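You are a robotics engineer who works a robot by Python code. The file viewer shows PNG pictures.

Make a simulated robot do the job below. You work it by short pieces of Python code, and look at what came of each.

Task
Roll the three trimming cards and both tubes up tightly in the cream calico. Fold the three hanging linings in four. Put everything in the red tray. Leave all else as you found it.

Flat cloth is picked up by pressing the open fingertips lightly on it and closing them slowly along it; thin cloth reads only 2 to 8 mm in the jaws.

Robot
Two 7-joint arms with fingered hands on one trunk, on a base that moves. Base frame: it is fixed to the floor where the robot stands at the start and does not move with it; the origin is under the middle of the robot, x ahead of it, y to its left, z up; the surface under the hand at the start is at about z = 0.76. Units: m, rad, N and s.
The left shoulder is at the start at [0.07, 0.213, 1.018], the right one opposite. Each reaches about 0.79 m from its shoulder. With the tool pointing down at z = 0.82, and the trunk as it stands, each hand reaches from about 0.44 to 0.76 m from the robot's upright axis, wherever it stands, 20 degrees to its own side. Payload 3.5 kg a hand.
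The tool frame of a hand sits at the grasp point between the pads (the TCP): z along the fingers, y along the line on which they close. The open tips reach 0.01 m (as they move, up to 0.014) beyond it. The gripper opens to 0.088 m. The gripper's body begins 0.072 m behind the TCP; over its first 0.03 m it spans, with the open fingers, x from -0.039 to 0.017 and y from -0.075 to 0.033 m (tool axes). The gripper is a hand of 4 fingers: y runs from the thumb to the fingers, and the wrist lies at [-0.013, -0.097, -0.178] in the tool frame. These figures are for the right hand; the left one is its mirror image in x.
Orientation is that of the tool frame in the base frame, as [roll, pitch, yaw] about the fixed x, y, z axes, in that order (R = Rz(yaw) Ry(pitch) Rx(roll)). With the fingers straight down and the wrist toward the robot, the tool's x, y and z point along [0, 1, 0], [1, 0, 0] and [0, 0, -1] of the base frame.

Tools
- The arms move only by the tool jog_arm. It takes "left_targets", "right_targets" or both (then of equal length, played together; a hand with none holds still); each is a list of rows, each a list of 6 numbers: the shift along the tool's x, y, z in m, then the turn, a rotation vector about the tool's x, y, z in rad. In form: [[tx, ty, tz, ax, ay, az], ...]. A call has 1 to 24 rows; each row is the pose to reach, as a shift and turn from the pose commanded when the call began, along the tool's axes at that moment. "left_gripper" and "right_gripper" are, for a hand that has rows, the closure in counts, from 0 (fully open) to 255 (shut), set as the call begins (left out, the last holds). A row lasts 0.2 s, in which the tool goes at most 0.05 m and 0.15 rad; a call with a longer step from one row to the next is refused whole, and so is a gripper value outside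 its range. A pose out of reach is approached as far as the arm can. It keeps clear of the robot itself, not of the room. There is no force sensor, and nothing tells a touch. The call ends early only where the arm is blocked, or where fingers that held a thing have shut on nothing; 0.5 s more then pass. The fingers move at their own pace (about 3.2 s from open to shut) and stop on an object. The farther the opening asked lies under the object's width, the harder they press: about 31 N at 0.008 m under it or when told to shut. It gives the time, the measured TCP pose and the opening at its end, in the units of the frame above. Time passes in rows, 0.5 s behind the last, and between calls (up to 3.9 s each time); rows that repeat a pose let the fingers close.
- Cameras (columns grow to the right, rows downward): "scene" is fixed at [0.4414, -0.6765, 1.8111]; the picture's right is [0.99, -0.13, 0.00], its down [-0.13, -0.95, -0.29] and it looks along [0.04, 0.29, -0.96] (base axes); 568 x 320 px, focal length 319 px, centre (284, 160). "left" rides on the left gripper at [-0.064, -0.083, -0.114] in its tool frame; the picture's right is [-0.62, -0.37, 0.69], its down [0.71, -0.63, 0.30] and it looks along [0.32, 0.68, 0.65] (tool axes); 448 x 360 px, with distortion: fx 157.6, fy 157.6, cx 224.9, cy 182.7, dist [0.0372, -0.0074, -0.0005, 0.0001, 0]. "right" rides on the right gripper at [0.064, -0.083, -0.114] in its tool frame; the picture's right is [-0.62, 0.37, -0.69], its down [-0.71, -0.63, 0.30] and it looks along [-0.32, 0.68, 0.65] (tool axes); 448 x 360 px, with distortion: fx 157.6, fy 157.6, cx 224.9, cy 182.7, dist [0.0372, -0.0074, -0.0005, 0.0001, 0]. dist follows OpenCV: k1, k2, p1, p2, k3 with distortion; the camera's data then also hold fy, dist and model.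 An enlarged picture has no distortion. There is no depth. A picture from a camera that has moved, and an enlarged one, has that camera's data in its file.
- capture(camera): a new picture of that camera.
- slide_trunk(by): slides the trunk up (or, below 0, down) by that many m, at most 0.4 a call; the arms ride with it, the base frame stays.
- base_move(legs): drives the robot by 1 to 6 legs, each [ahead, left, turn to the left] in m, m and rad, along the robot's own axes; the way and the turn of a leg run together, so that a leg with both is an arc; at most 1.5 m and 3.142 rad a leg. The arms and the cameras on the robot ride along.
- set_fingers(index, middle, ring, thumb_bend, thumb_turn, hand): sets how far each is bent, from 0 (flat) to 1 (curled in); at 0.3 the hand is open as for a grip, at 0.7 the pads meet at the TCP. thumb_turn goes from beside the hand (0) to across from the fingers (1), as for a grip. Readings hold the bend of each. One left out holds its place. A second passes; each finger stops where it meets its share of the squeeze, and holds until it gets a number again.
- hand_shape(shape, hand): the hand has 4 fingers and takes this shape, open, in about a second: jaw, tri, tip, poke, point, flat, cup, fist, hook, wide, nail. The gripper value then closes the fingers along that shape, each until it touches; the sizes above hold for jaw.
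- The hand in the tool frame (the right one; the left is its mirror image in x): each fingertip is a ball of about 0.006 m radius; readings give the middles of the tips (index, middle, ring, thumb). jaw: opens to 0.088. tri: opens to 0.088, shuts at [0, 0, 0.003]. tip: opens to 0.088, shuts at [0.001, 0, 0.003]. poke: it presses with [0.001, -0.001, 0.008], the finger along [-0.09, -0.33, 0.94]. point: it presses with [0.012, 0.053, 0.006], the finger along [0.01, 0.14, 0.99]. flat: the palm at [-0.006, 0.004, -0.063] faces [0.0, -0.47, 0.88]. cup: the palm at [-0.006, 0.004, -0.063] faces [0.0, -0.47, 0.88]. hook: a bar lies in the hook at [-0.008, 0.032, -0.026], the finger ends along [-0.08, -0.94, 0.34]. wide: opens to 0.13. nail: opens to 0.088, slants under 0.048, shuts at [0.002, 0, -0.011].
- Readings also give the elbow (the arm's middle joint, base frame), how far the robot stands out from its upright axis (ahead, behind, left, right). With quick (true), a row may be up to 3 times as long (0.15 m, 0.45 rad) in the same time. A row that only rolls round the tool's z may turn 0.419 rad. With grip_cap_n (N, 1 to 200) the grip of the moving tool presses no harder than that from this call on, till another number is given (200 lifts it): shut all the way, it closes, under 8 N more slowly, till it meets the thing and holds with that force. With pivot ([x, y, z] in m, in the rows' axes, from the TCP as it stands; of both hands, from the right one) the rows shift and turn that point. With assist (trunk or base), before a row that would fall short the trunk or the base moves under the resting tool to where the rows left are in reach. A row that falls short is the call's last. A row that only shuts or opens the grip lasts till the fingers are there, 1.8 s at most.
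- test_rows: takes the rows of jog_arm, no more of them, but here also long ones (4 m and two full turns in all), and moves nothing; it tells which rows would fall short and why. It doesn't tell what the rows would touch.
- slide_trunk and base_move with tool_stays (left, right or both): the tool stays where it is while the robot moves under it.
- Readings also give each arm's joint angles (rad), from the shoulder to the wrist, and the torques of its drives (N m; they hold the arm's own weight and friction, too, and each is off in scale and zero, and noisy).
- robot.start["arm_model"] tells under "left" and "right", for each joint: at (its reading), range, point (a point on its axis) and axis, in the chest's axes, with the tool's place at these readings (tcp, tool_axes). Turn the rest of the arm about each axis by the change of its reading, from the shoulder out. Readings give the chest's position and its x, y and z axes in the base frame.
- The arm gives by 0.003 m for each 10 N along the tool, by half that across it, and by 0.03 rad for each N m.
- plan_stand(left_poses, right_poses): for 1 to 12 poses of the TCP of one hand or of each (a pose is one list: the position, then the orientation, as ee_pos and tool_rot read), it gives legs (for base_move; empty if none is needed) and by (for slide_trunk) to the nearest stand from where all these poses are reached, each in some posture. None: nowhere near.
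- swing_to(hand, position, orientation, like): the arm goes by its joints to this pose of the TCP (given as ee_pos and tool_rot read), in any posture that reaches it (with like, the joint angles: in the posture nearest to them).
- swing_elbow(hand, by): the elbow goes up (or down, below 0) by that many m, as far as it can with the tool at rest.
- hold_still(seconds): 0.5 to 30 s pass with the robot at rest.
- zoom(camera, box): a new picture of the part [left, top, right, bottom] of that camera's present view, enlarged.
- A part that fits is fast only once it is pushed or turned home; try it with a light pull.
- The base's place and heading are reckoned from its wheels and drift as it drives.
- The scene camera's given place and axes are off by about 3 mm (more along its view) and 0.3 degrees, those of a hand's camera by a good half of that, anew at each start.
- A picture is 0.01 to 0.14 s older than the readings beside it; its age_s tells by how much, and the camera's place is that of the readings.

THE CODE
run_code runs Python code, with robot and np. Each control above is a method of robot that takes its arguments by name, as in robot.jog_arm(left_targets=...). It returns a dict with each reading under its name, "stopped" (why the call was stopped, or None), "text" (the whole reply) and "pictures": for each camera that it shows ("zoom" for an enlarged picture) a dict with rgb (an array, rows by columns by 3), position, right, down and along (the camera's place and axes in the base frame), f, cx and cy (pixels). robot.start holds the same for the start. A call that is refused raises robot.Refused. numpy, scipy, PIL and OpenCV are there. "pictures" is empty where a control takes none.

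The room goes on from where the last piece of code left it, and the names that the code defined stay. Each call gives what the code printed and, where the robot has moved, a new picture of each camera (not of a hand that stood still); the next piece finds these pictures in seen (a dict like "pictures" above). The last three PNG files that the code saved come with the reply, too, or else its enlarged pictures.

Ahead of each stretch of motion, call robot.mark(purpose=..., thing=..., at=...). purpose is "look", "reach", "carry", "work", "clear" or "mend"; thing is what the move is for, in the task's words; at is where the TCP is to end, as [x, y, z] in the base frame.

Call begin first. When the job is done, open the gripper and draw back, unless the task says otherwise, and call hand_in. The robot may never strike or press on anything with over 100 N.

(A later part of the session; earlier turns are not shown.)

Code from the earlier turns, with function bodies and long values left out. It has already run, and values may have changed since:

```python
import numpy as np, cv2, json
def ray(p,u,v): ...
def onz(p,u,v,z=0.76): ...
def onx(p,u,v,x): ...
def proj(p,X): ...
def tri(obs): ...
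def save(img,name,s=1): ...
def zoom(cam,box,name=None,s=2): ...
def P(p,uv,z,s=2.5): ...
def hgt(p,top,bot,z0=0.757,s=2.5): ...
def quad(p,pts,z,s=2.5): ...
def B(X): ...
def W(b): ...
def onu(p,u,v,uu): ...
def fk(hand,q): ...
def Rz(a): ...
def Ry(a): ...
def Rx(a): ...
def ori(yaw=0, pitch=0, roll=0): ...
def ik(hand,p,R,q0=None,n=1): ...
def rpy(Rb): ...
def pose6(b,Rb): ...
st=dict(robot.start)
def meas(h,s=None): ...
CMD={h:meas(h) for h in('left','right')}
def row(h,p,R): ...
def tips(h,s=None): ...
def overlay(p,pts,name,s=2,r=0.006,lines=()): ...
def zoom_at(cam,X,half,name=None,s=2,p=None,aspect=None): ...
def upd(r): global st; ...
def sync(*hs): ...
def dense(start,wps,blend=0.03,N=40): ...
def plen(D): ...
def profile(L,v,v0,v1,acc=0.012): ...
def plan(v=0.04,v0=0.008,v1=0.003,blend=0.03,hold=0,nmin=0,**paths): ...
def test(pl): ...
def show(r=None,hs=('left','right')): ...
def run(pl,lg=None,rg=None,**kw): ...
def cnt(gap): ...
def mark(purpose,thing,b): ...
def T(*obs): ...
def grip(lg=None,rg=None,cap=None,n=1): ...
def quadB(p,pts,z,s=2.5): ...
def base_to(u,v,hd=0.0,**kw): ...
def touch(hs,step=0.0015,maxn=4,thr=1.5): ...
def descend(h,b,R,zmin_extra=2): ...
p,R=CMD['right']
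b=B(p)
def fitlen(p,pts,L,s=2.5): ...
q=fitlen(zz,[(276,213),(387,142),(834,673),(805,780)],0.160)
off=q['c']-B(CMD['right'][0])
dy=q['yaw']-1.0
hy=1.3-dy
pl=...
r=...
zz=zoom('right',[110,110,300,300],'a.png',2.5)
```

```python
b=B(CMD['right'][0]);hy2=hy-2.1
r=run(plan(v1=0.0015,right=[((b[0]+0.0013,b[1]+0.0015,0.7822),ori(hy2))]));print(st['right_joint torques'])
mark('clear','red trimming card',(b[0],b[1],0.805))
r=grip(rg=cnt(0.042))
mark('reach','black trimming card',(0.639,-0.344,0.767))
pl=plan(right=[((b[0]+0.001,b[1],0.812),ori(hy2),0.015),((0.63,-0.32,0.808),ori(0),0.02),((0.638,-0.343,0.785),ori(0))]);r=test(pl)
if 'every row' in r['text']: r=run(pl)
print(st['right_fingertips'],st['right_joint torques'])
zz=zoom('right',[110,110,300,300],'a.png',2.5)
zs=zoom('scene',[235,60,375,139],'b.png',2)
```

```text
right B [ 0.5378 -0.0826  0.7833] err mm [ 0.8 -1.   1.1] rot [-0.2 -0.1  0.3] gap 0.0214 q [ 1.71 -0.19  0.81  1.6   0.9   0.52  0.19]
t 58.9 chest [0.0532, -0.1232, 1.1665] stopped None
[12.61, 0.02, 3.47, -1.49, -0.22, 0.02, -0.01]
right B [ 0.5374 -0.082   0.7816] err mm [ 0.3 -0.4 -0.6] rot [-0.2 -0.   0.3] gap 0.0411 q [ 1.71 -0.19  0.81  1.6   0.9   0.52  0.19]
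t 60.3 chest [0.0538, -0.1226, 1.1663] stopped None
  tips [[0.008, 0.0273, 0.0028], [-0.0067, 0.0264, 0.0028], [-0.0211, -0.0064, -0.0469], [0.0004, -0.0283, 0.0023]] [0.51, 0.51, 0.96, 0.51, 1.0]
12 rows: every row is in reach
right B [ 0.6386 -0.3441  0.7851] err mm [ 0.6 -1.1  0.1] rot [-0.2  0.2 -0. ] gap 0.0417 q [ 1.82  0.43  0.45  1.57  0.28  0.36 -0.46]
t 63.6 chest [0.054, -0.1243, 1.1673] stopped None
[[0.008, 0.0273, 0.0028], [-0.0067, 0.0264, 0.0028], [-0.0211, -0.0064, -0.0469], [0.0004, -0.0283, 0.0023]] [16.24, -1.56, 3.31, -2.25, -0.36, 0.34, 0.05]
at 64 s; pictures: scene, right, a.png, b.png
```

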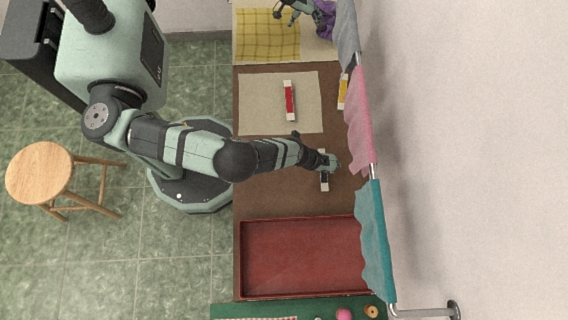

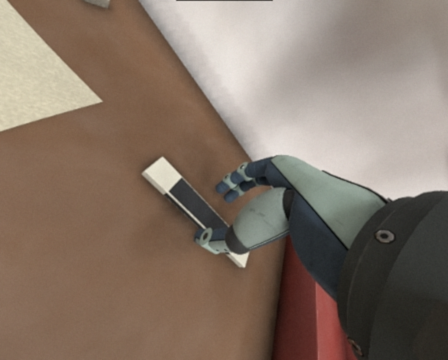

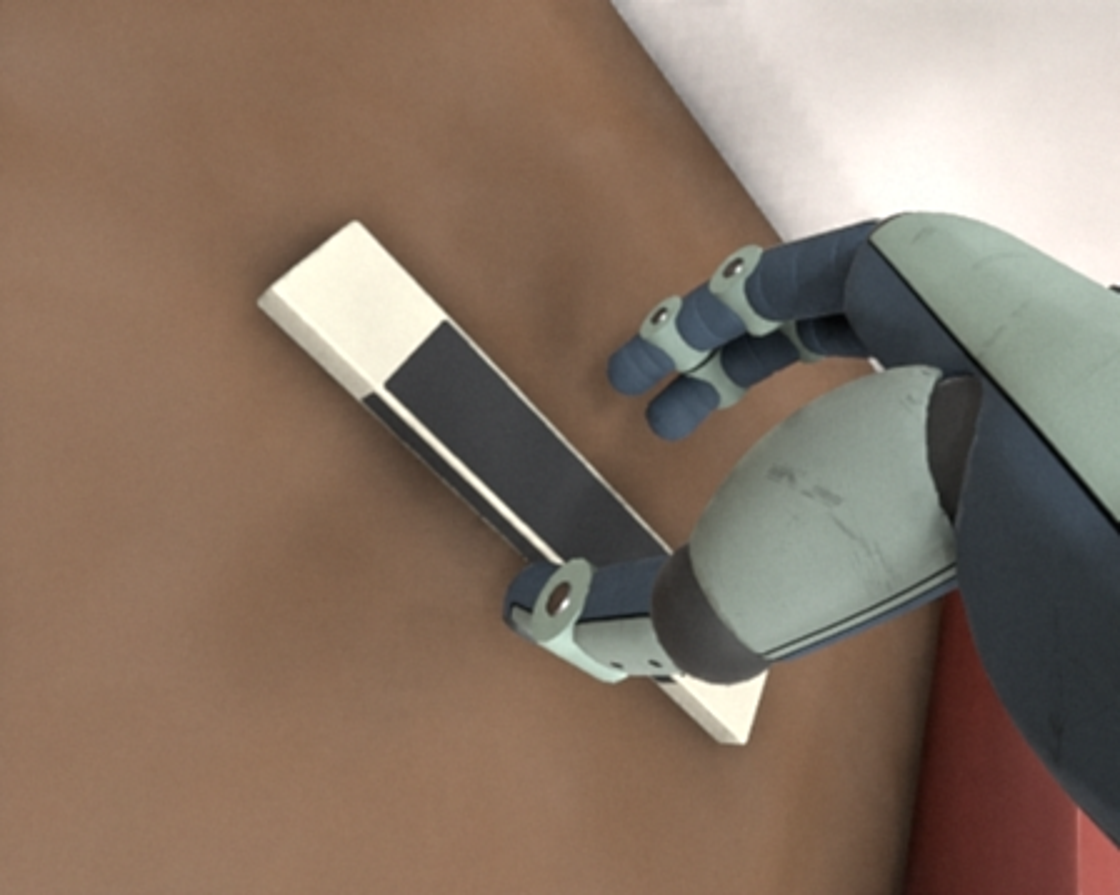

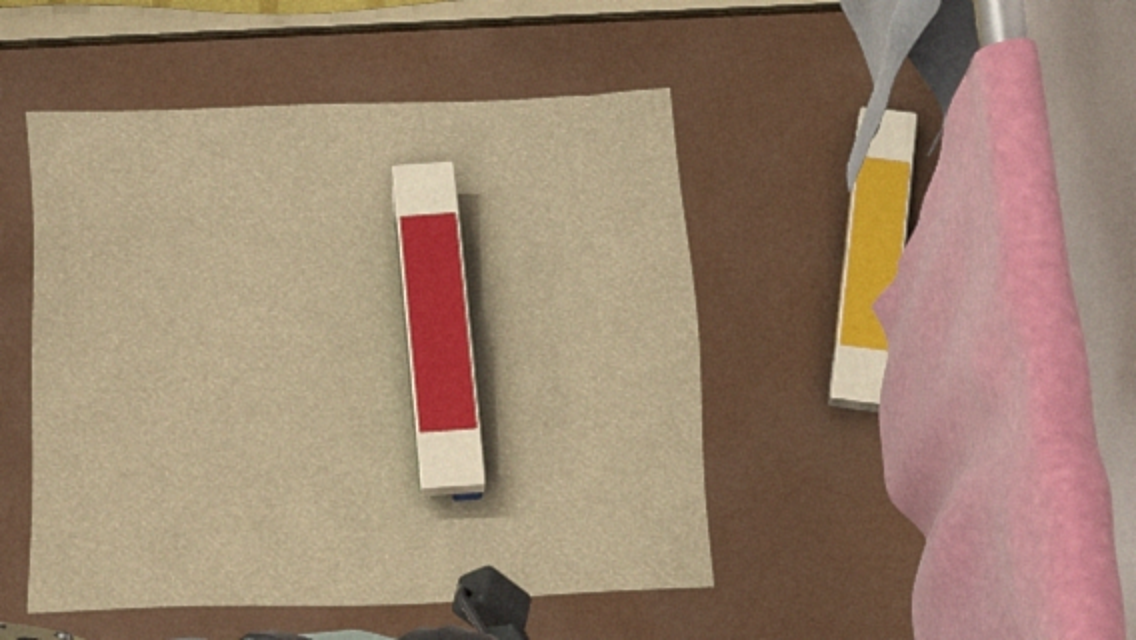

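```python
def diag(p,nl,nr,fl,L,s=2.5):
    best=None
    for zt in np.linspace(0.75,0.83,161):
        a=B(P(p,nl,zt,s));b_=B(P(p,nr,zt,s));c=B(P(p,fl,zt,s));d=a-b_;e=abs(np.linalg.norm(d)-L)
        if best is None or e<best[0]: best=(e,(b_+c)/2,np.degrees(np.arctan2(-d[0],d[1])),np.linalg.norm(a-c))
    print('centre',best[1],'yaw',round(best[2],1),'w',round(best[3],4));return best[1],best[2]
c,yw=diag(zz,(272,287),(746,741),(357,219),0.1495)
print('red S',quadB(zs,[(391,165),(453,162),(485,484),(420,488)],0.780,2))
zc_=np.clip(c[2]-0.008+0.0088,0.764,0.768)
r=descend('right',(c[0],c[1],zc_-0.001),ori(yw));print(st['right_joint torques'])
lag=(meas('right')[0]-CMD['right'][0])[2]
if lag<0.0007: r=touch(['right'],step=0.0015,maxn=3,thr=1.0)
p,R=CMD['right'];b=B(p)
r=run({'right':[(p,R)]*6},rg=255,grip_cap_n=10);print(st['right_fingertips'],st['right_joint torques'])
mark('carry','black trimming card',(0.538,-0.083,0.790))
r=run(plan(v=0.008,v0=0.004,right=[((b[0],b[1],0.790),ori(yw))]));print(st['right_fingertips'])
zz=zoom('right',[110,110,300,300],'a.png',2.5)
```

```text
centre [ 0.6406 -0.3475  0.7655] yaw -0.4 w 0.024
red S {'c': array([ 0.5405, -0.0938,  0.78  ]), 'L': 0.1591, 'w': (0.0281, 0.0283), 'yaw': 1.9}
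right B [ 0.6412 -0.348   0.7663] err mm [ 0.6 -0.5  1. ] rot [ 0.2  0.  -0.1] gap 0.0417 q [ 1.76  0.42  0.44  1.51  0.24  0.36 -0.47]
t 64.7 chest [0.0533, -0.1239, 1.1675] stopped None
[14.22, -0.75, 2.99, -2.17, -0.44, 0.0, 0.06]
right B [ 0.6416 -0.3477  0.7666] err mm [ 1.  -0.1  1.3] rot [-0.  -0.1  0.1] gap 0.0175 q [ 1.76  0.42  0.44  1.51  0.24  0.36 -0.47]
t 67.4 chest [0.0538, -0.124, 1.1674] stopped None
[[0.0089, 0.014, 0.0034], [-0.0094, 0.0142, 0.0035], [-0.0207, -0.0038, -0.0543], [-0.0003, -0.0179, 0.0034]] [14.49, -0.8, 2.45, -1.48, -0.15, -0.08, -0.02]
right B [ 0.6406 -0.3475  0.7897] err mm [ 0.  -0.  -0.3] rot [-0.  -0.   0.2] gap 0.0173 q [ 1.83  0.43  0.44  1.57  0.28  0.35 -0.46]
t 68.5 chest [0.0538, -0.1241, 1.1672] stopped None
[[0.0089, 0.014, 0.0034], [-0.008, 0.0129, 0.0029], [-0.0207, -0.0038, -0.0543], [-0.0003, -0.0179, 0.0034]]
at 69 s; pictures: scene, right, a.png
```

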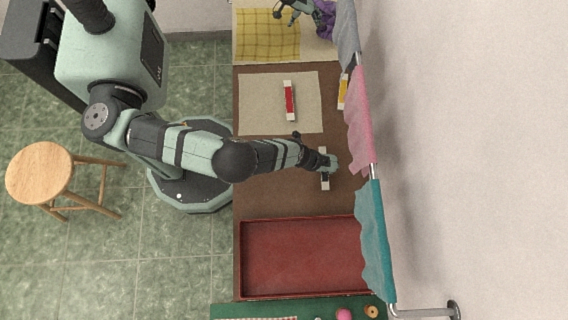

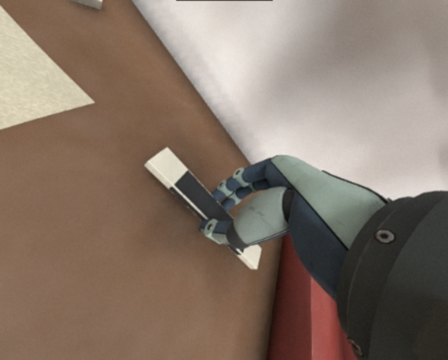

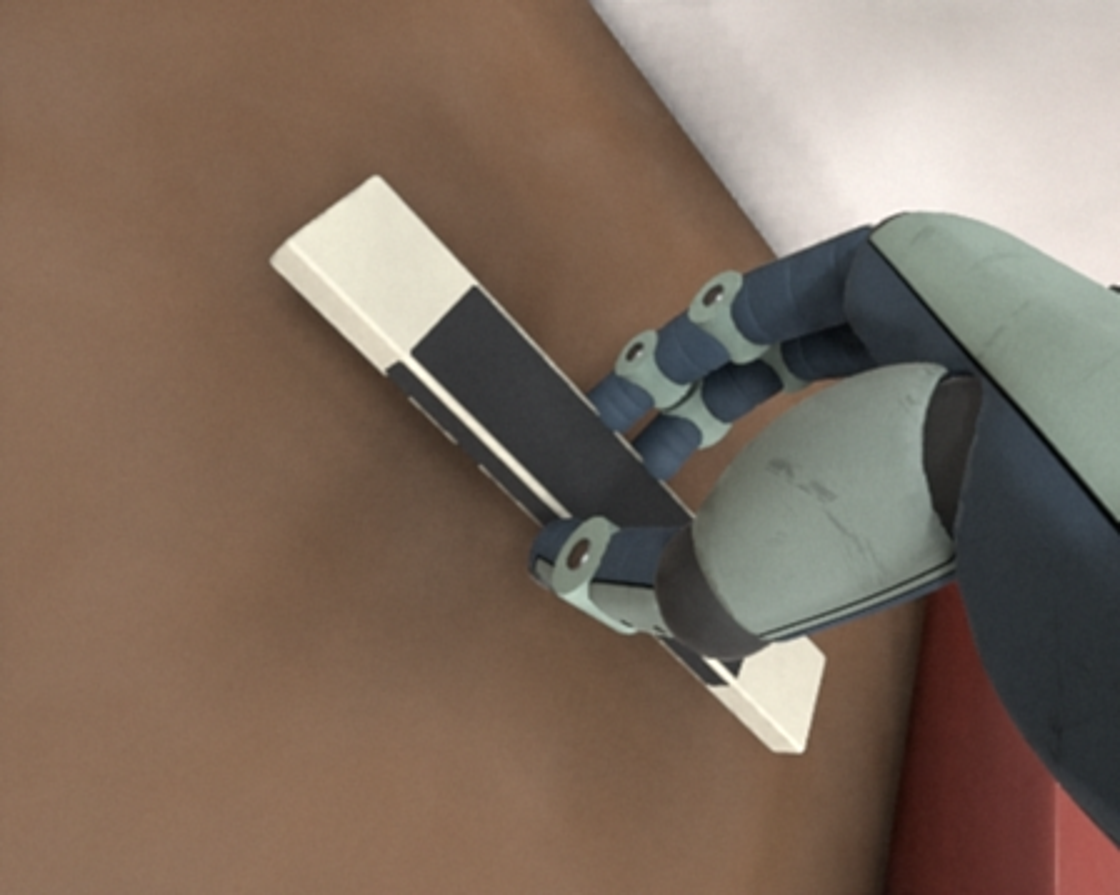

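```python
q=fitlen(zz,[(290,240),(378,174),(826,658),(803,751)],0.1495);print(q)
off=q['c']-B(CMD['right'][0]);dy=q['yaw']-yw;print(off,dy)
hy=1.2-dy-0.5
pl=plan(right=[((0.63,-0.32,0.812),ori(0),0.02),((0.5385-off[0],-0.10-off[1],0.815),ori(hy),0.015),((0.5385-off[0],-0.084-off[1],0.801),ori(hy))]);r=test(pl)
if 'every row' in r['text']: r=run(pl)
zz=zoom('right',[110,110,300,300],'a.png',2.5)
```

```text
{'c': array([ 0.6394, -0.3484,  0.79  ]), 'L': 0.1494, 'w': (0.0226, 0.023), 'yaw': -0.7}
[-0.0012 -0.0009  0.    ] -0.33415990066125645
11 rows: every row is in reach
right B [ 0.5397 -0.0839  0.8004] err mm [ 0.  -0.8 -0.6] rot [-0.2  0.3 -0. ] gap 0.0173 q [ 1.75 -0.18  0.84  1.62  0.94  0.49  0.23]
t 71.9 chest [0.0537, -0.1228, 1.1681] stopped None
at 72 s; pictures: scene, right, a.png
```

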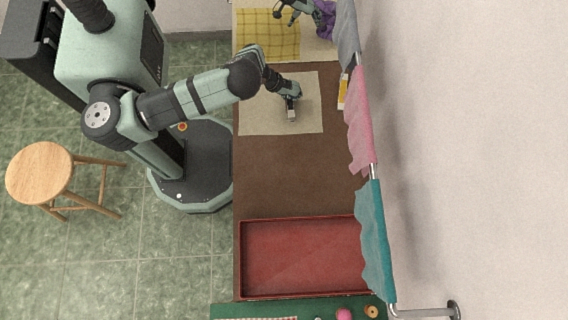

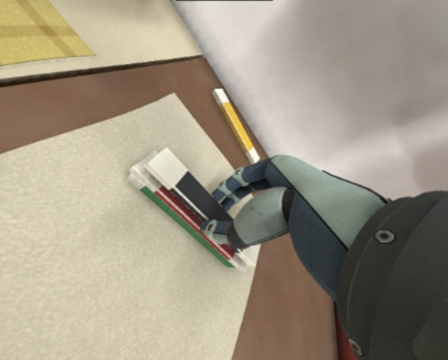

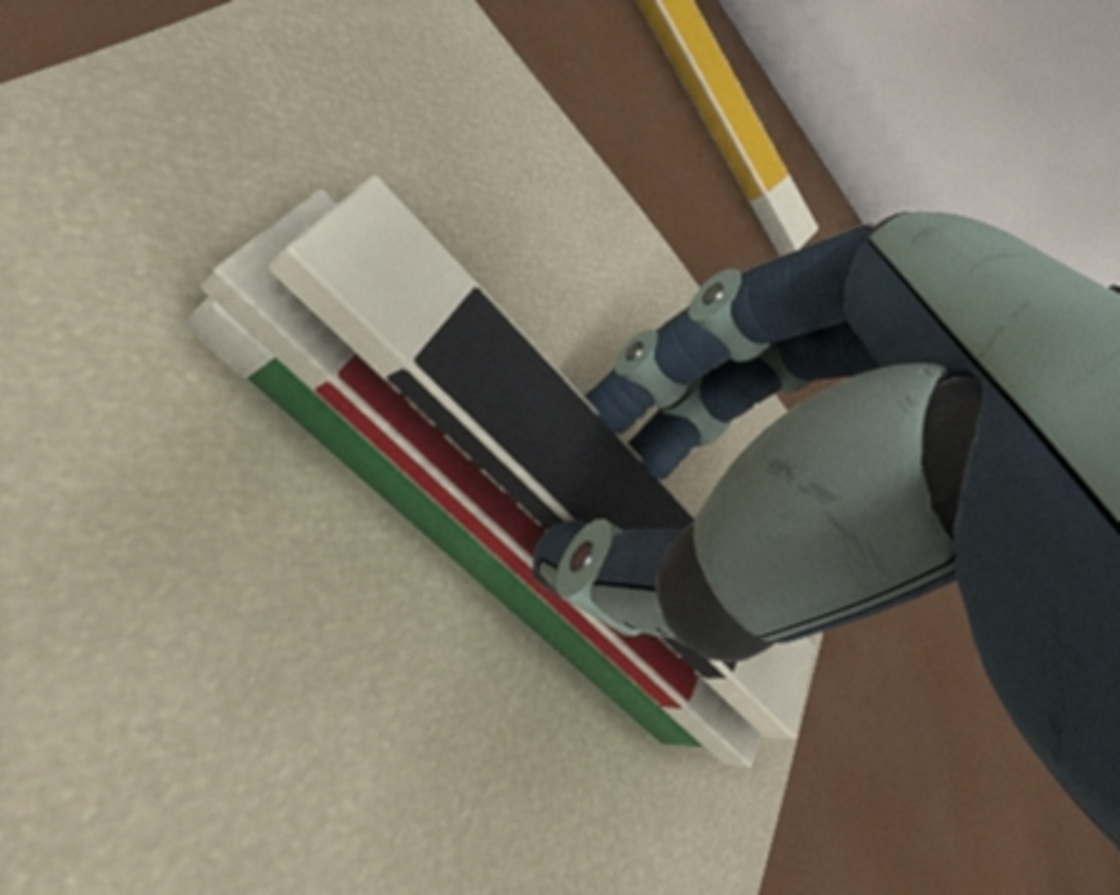

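```python
c1,y1=diag(zz,(216,270),(750,766),(321,190),0.1595)
c2,y2=diag(zz,(291,245),(795,738),(377,176),0.1495)
b=B(CMD['right'][0]);hy2=hy+np.clip(y1-y2,-3,3);d=np.clip(c1-c2,-0.004,0.004);print(d,hy2)
r=run(plan(v1=0.0015,right=[((b[0]+d[0],b[1]+d[1],0.7905),ori(hy2))]));print(st['right_joint torques'])
mark('clear','black trimming card',(0.61,-0.27,0.82))
r=grip(rg=cnt(0.040))
r=upd(robot.hand_shape(shape='tri',hand='left'))
mark('reach','yellow trimming card',(0.734,-0.046,0.766))
pl=plan(right=[((b[0]+d[0],b[1],0.822),ori(hy2),0.015),((0.61,-0.27,0.82),ori(0))]);r=test(pl)
if 'every row' in r['text']: r=run(pl)
pl=plan(left=[((0.66,0.02,0.81),ori(-8),0.04),((0.731,-0.044,0.79),ori(-11.2),0.01),((0.733,-0.045,0.783),ori(-11.2))]);r=test(pl)
zs=zoom('scene',[235,60,375,139],'b.png',2)
```

```text
centre [ 0.5383 -0.0846  0.782 ] yaw 0.9 w 0.0273
centre [ 0.541  -0.0848  0.797 ] yaw 1.1 w 0.0232
[-0.0027  0.0002 -0.004 ] 0.9055224228692117
right B [ 0.5379 -0.0838  0.7921] err mm [ 0.9 -0.9  1.6] rot [-0.2  0.1  0.1] gap 0.0173 q [ 1.73 -0.2   0.82  1.61  0.93  0.5   0.24]
t 72.7 chest [0.0532, -0.1228, 1.1682] stopped None
[12.69, 0.03, 3.49, -1.04, -0.03, -0.23, -0.04]
right B [ 0.5372 -0.0836  0.7904] err mm [ 0.2 -0.7 -0.1] rot [-0.2  0.3  0.1] gap 0.0401 q [ 1.73 -0.2   0.82  1.61  0.93  0.5   0.23]
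t 74.2 chest [0.0536, -0.1227, 1.1681] stopped None
  tips [[0.0081, 0.0261, 0.0034], [-0.0066, 0.0256, 0.0043], [-0.0214, -0.0069, -0.0472], [-0.0002, -0.0269, 0.0027]] [0.52, 0.51, 0.96, 0.52, 1.0]
10 rows: every row is in reach
right B [ 0.6103 -0.2708  0.8203] err mm [ 0.3 -0.8  0.3] rot [ 0.   0.2 -0.1] gap 0.0405 q [ 1.9   0.32  0.58  1.75  0.51  0.45 -0.25]
t 77.5 chest [0.0538, -0.124, 1.167] stopped None
11 rows: every row is in reach
at 78 s; pictures: scene, right, b.png
```

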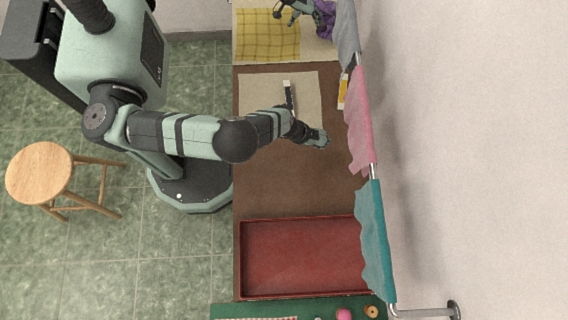

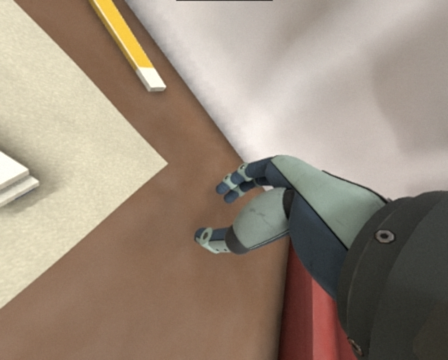

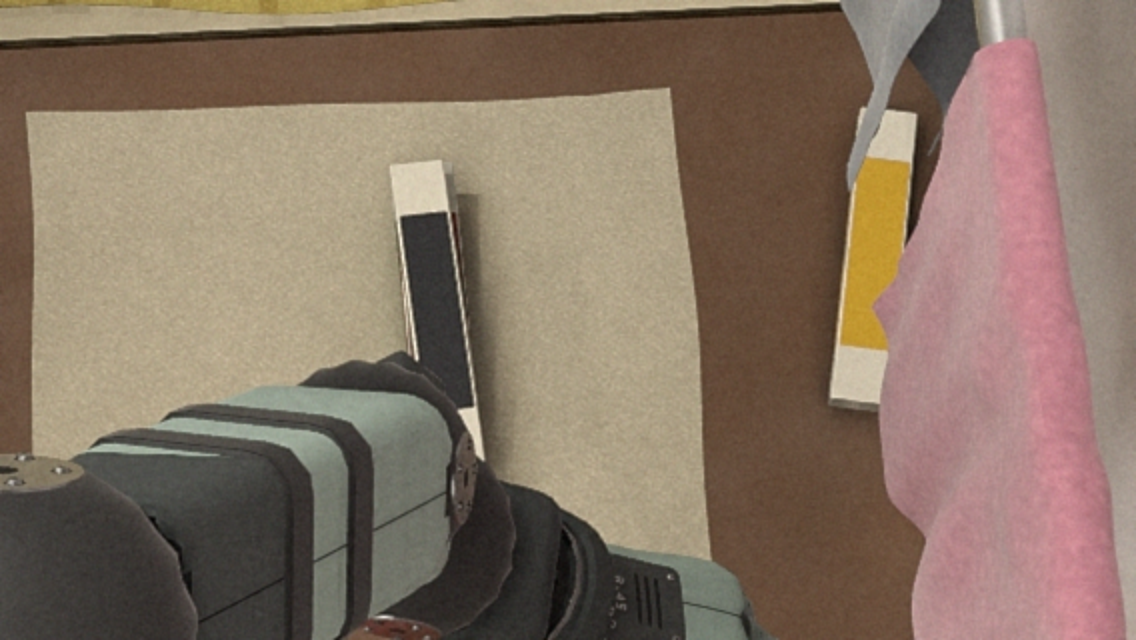

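```python
pl=plan(left=[((0.66,0.02,0.80),ori(-8),0.04),((0.731,-0.044,0.787),ori(-11.2),0.01),((0.733,-0.045,0.782),ori(-11.2))])
r=run(pl,lg=cnt(0.043));print(st['left_fingertips'],st['left_joint torques'])
zz=zoom('left',[148,110,338,300],'a.png',2.5)
```

```text
left B [ 0.7329 -0.0462  0.7823] err mm [-0.1 -1.2  0.3] rot [0.  0.2 0.1] gap 0.0422 q [ 1.6  -0.06  0.44  0.86  0.27 -0.07 -0.38]
t 80.8 chest [0.0542, -0.125, 1.1668] stopped None
[[-0.007, 0.0268, 0.0045], [0.0073, 0.0269, 0.0025], [0.0206, -0.0059, -0.0456], [-0.0001, -0.0281, 0.0031]] [16.89, 0.51, 1.62, -4.65, -0.49, 0.39, 0.02]
at 81 s; pictures: scene, left, a.png
```

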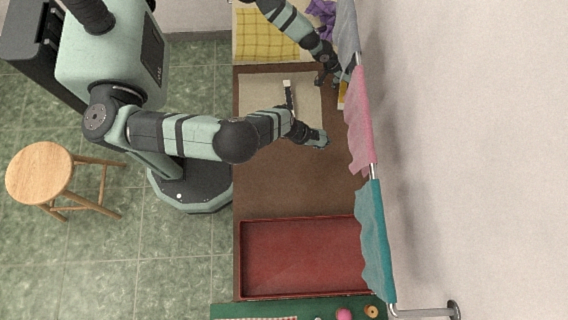

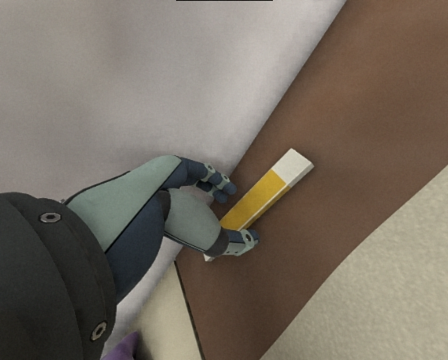

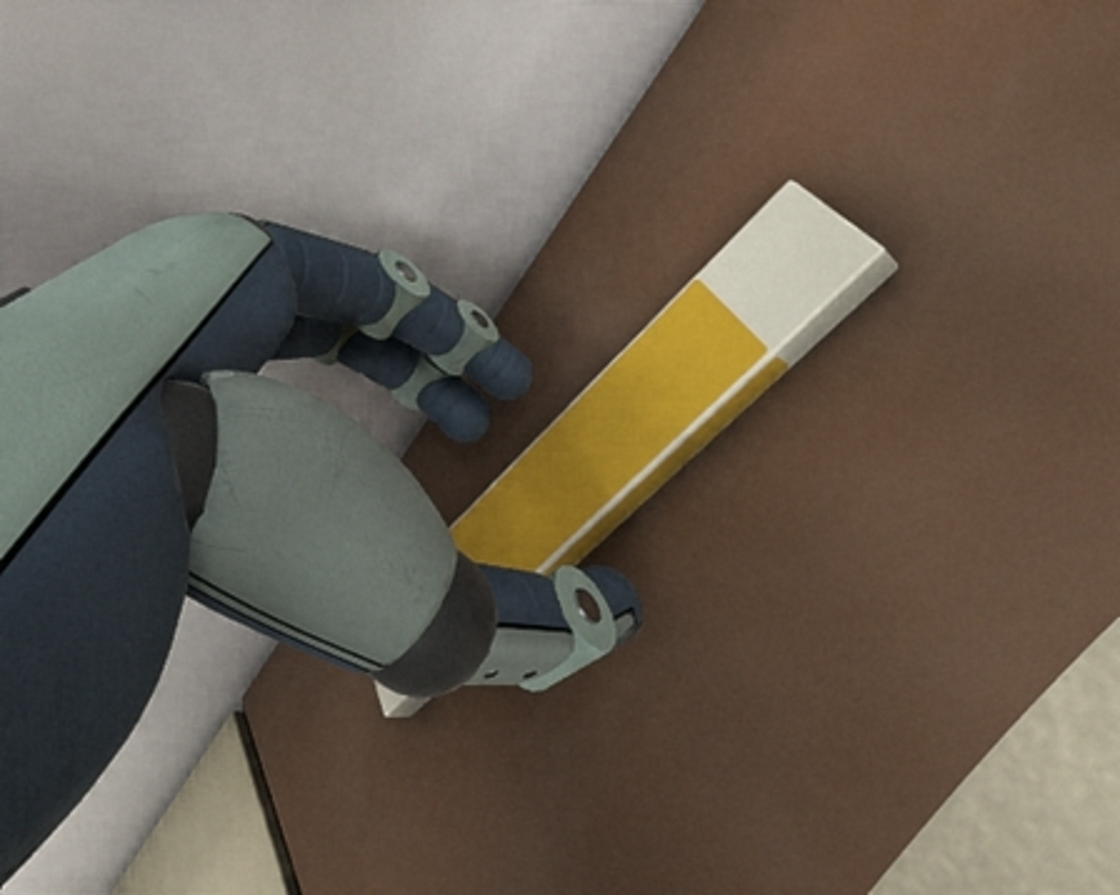

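```python
c,yw=diag(zz,(885,250),(385,714),(791,179),0.150);yw=(yw+90)%180-90;print(yw)
zc_=np.clip(c[2]-0.008+0.0095,0.763,0.769)
pl=plan(v1=0.0015,left=[((c[0],c[1],zc_+0.01),ori(yw),0.005),((c[0],c[1],zc_-0.001),ori(yw))]);test(pl)
e0=(meas('left')[0]-CMD['left'][0])[2]
r=run(pl);print(st['left_joint torques'])
lag=(meas('left')[0]-CMD['left'][0])[2]
if lag-e0<0.0008: r=touch(['left'],step=0.0015,maxn=4,thr=1.2)
```

```text
centre [ 0.7365 -0.0489  0.7665] yaw 168.2 w 0.0254
-11.848775652122754
3 rows: every row is in reach
left B [ 0.7365 -0.0497  0.7677] err mm [ 0.  -0.7  0.7] rot [0.  0.2 0.2] gap 0.0422 q [ 1.53 -0.08  0.42  0.76  0.26 -0.1  -0.4 ]
t 81.7 chest [0.0541, -0.1251, 1.1669] stopped None
[15.93, -0.29, 0.77, -5.28, -0.29, 0.27, 0.0]
left z 0.7674 lag 1.2 dtau [-1.8  0.6 -0.2  1.1  0.  -0.2 -0.1] [[-0.0066, 0.0271, 0.0027], [0.0073, 0.0269, 0.0025], [0.0206, -0.0059, -0.0456], [-0.0001, -0.0281, 0.0031]]
at 82 s; pictures: scene, left
```

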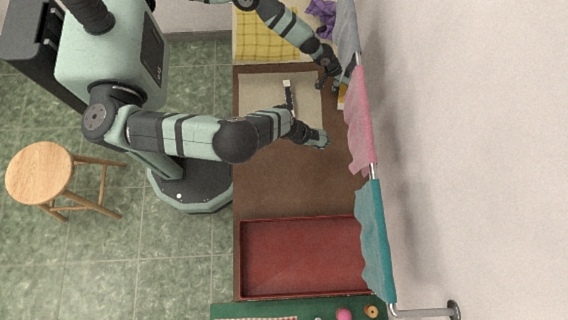

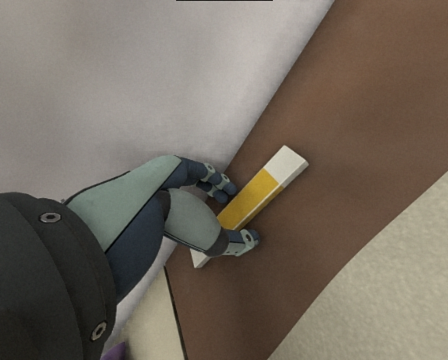

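```python
p,R=CMD['left'];b=B(p)
r=run({'left':[(p,R)]*6},lg=255,grip_cap_n=10);print(st['left_fingertips'],st['left_joint torques'])
mark('carry','yellow trimming card',(0.538,-0.083,0.80))
r=run(plan(v=0.008,v0=0.004,left=[((b[0],b[1],0.777),ori(yw),0.006),((b[0]-0.012,b[1],0.789),ori(yw))]));print(st['left_fingertips'])
zz=zoom('left',[148,110,338,300],'a.png',2.5)
```

```text
left B [ 0.7373 -0.0496  0.7671] err mm [ 0.8 -0.7  1.6] rot [ 0.1 -0.1  0.3] gap 0.0206 q [ 1.52 -0.08  0.42  0.75  0.26 -0.1  -0.4 ]
t 84.8 chest [0.0537, -0.1251, 1.1669] stopped None
[[-0.0065, 0.0155, 0.0031], [0.0074, 0.0176, 0.0036], [0.0212, -0.0054, -0.0528], [-0.0001, -0.0172, 0.0031]] [14.37, -0.14, 1.06, -3.59, -0.17, -0.21, -0.01]
left B [ 0.7244 -0.05    0.7895] err mm [-0.1 -1.1  0.5] rot [0.  0.1 0.3] gap 0.0204 q [ 1.65 -0.05  0.44  0.95  0.28 -0.03 -0.37]
t 86.0 chest [0.0541, -0.125, 1.1668] stopped None
[[-0.0065, 0.0155, 0.0031], [0.0074, 0.016, 0.0027], [0.0209, -0.0037, -0.0554], [-0.0011, -0.0162, 0.0027]]
at 86 s; pictures: scene, left, a.png
```

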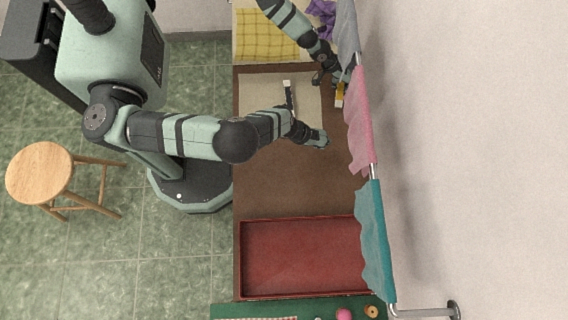

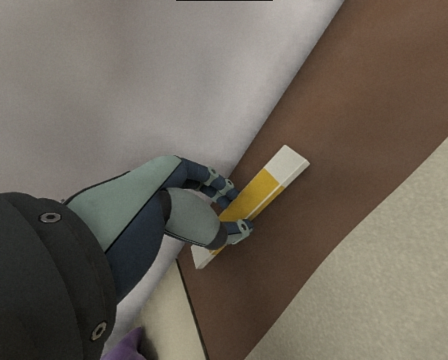

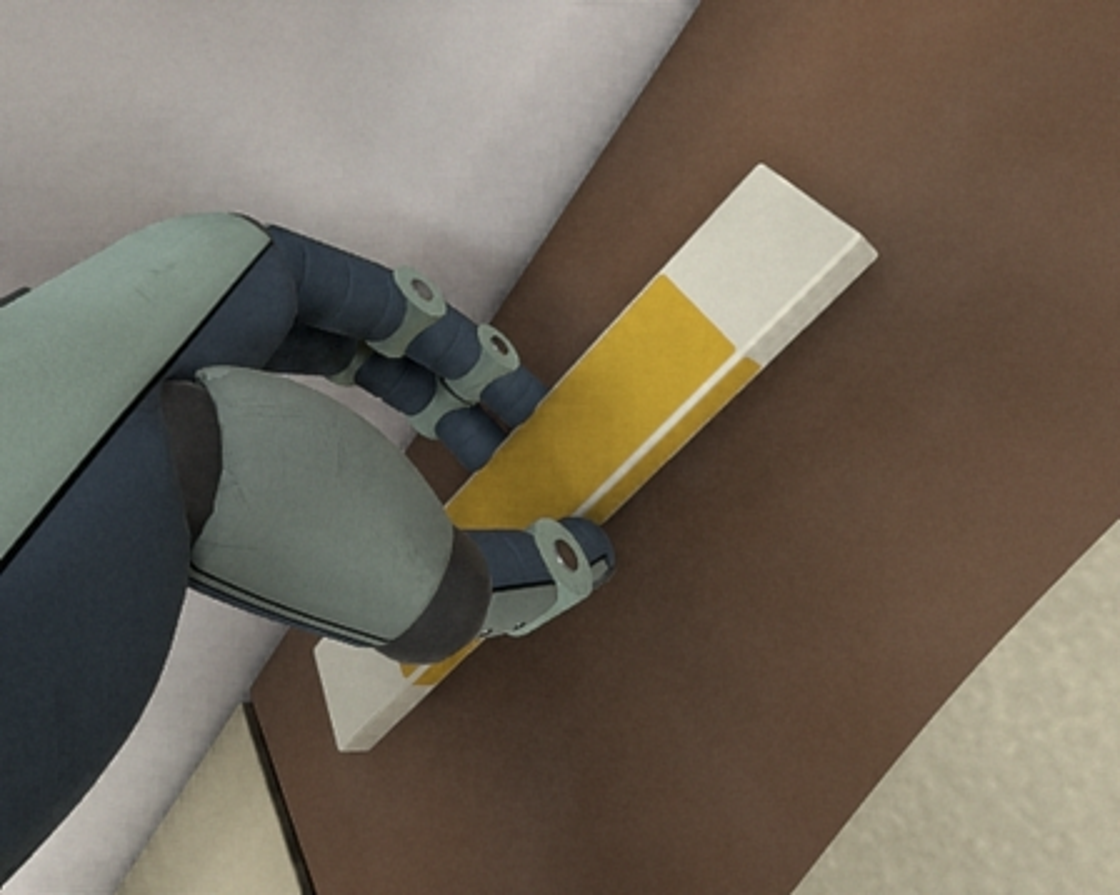

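```python
q=fitlen(zz,[(338,749),(313,648),(762,163),(859,233)],0.150);print(q)
off=q['c']-B(CMD['left'][0]);dy=q['yaw']-yw;print(off,dy)
hy=2-dy
pl=plan(left=[((0.66,-0.06,0.815),ori(-6),0.03),((0.55-off[0],-0.08-off[1],0.822),ori(hy),0.012),((0.539-off[0],-0.081-off[1],0.809),ori(hy))]);r=test(pl)
if 'every row' in r['text']: r=run(pl)
zz=zoom('left',[148,110,338,300],'a.png',2.5)
```

```text
{'c': array([ 0.724 , -0.0495,  0.788 ]), 'L': 0.1503, 'w': (0.025, 0.0245), 'yaw': -11.0}
[-0.0006 -0.0006 -0.001 ] 0.8487756521227539
9 rows: every row is in reach
left B [ 0.5389 -0.0813  0.8104] err mm [-0.6 -0.8  1.4] rot [-0.1 -0.2  0. ] gap 0.0204 q [ 1.89 -0.08  0.66  1.85  0.79  0.54  0.31]
t 88.2 chest [0.0539, -0.1253, 1.1679] stopped None
at 88 s; pictures: scene, left, a.png
```

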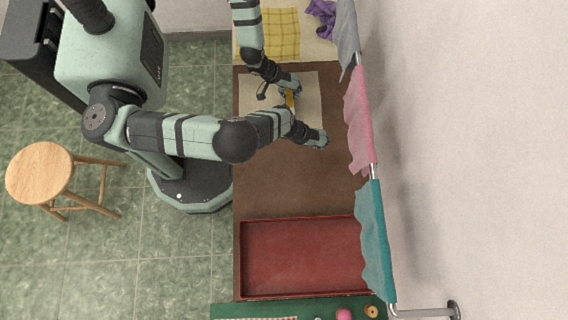

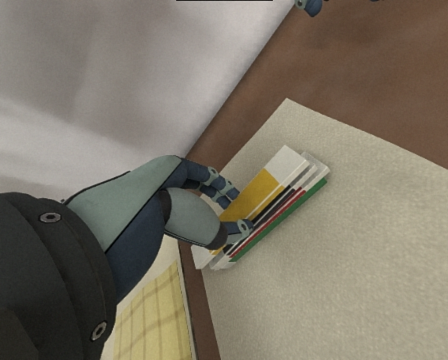

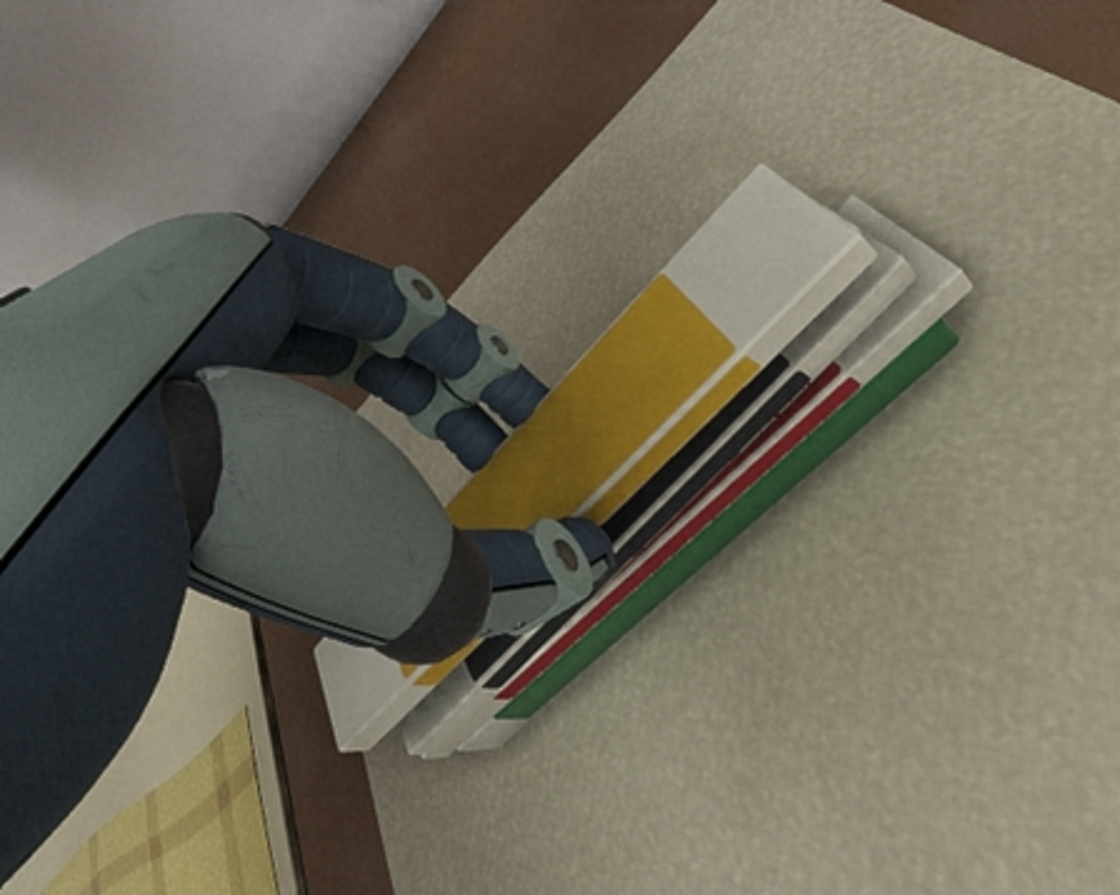

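```python
c1,y1=diag(zz,(960,268),(422,756),(853,195),0.1595);y1=(y1+90)%180-90
q=fitlen(zz,[(338,749),(313,648),(762,163),(859,233)],0.150);print(q,y1)
b=B(CMD['left'][0]);hy2=hy+np.clip(y1+0.8-q['yaw'],-3,3);d=np.clip(c1-q['c'],-0.005,0.005);print(d,hy2)
zland=b[2]-(q['c'][2]-(c1[2]+0.017));print(zland)
zland=float(np.clip(zland,0.797,0.801))
r=run(plan(v1=0.0015,left=[((b[0]+d[0],b[1]+d[1],zland),ori(hy2))]));print(st['left_joint torques'])
mark('clear','yellow trimming card',(b[0],b[1],0.83))
r=grip(lg=cnt(0.038))
zz=zoom('left',[148,110,338,300],'a.png',2.5)
LS=seen['left']
```

```text
centre [ 0.5364 -0.0841  0.783 ] yaw -178.6 w 0.0265
{'c': array([ 0.5384, -0.0807,  0.8085]), 'L': 0.1503, 'w': (0.0251, 0.0247), 'yaw': 1.9} 1.400519491183445
[-0.002  -0.0034 -0.005 ] 1.4517438390606912
0.8005000000000001
left B [ 0.5375 -0.0844  0.8014] err mm [-0.1 -0.6  0.9] rot [ 0.  -0.1 -0. ] gap 0.0204 q [ 1.86 -0.1   0.66  1.83  0.8   0.54  0.32]
t 89.1 chest [0.0538, -0.1254, 1.1679] stopped None
[12.2, 1.03, 2.28, -2.22, 0.04, 0.23, -0.05]
left B [ 0.5373 -0.0845  0.801 ] err mm [-0.3 -0.7  0.5] rot [ 0. -0. -0.] gap 0.0371 q [ 1.86 -0.1   0.66  1.83  0.8   0.54  0.32]
t 90.5 chest [0.0539, -0.1253, 1.1679] stopped None
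  tips [[-0.0085, 0.0251, 0.0045], [0.0073, 0.0258, 0.0025], [0.0212, -0.0063, -0.0471], [0.0001, -0.0259, 0.0029]] [0.52, 0.53, 0.96, 0.53, 1.0]
at 91 s; pictures: scene, left, a.png
```

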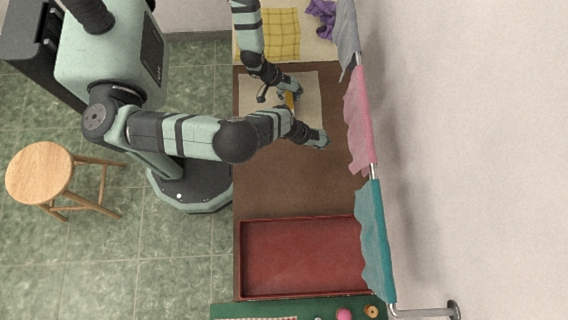

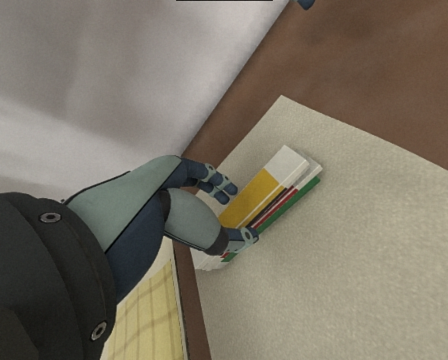

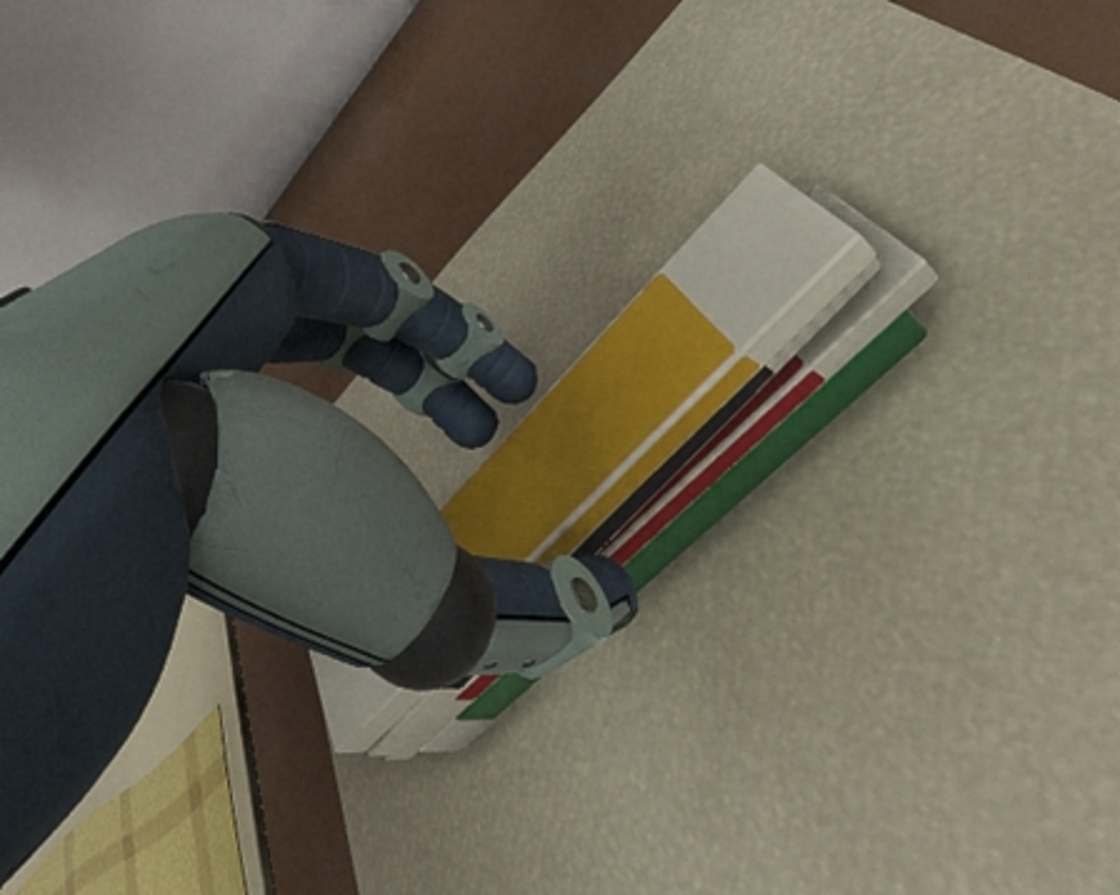

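```python
mark('reach','cream calico',(0.64,0.013,0.768))
b=B(CMD['left'][0])
pl=plan(left=[((b[0],b[1],0.826),ori(1),0.012),((0.61,0.0,0.82),ori(0,-2),0.02),((0.640,0.013,0.785),ori(0,-2))],right=[((0.62,-0.22,0.81),ori(0,-1),0.02),((0.640,-0.181,0.785),ori(0,-2))]);r=test(pl)
if 'every row' in r['text']:
    r=run(pl,lg=cnt(0.032),rg=cnt(0.032))
    print(st['left_fingertips'],st['right_fingertips'])
    zl=zoom('left',[148,110,338,300],None);overlay(zl,tips('left'),'a.png',2.5)
    zr=zoom('right',[110,110,300,300],None);overlay(zr,tips('right'),'b.png',2.5)
```

```text
8 rows: every row is in reach
left B [0.6403 0.0124 0.7856] err mm [ 0.3 -0.6  0.6] rot [-0.  -0.1 -0. ] gap 0.0318 q [ 1.81  0.15  0.49  1.51  0.42  0.32 -0.19]
right B [ 0.6404 -0.1815  0.7849] err mm [ 0.4 -0.5 -0.1] rot [ 0.1 -0.  -0. ] gap 0.0328 q [ 1.72  0.05  0.68  1.39  0.61  0.32 -0.17]
t 93.1 chest [0.0543, -0.124, 1.1678] stopped None
[[-0.0074, 0.0209, 0.0031], [0.0074, 0.0219, 0.0029], [0.0212, -0.006, -0.0461], [0.0001, -0.0237, 0.0026]] [[0.007, 0.022, 0.0032], [-0.0075, 0.0224, 0.0035], [-0.0208, -0.0058, -0.0454], [0.0003, -0.022, 0.0023]]
at 93 s; pictures: scene, right, left, a.png, b.png
```

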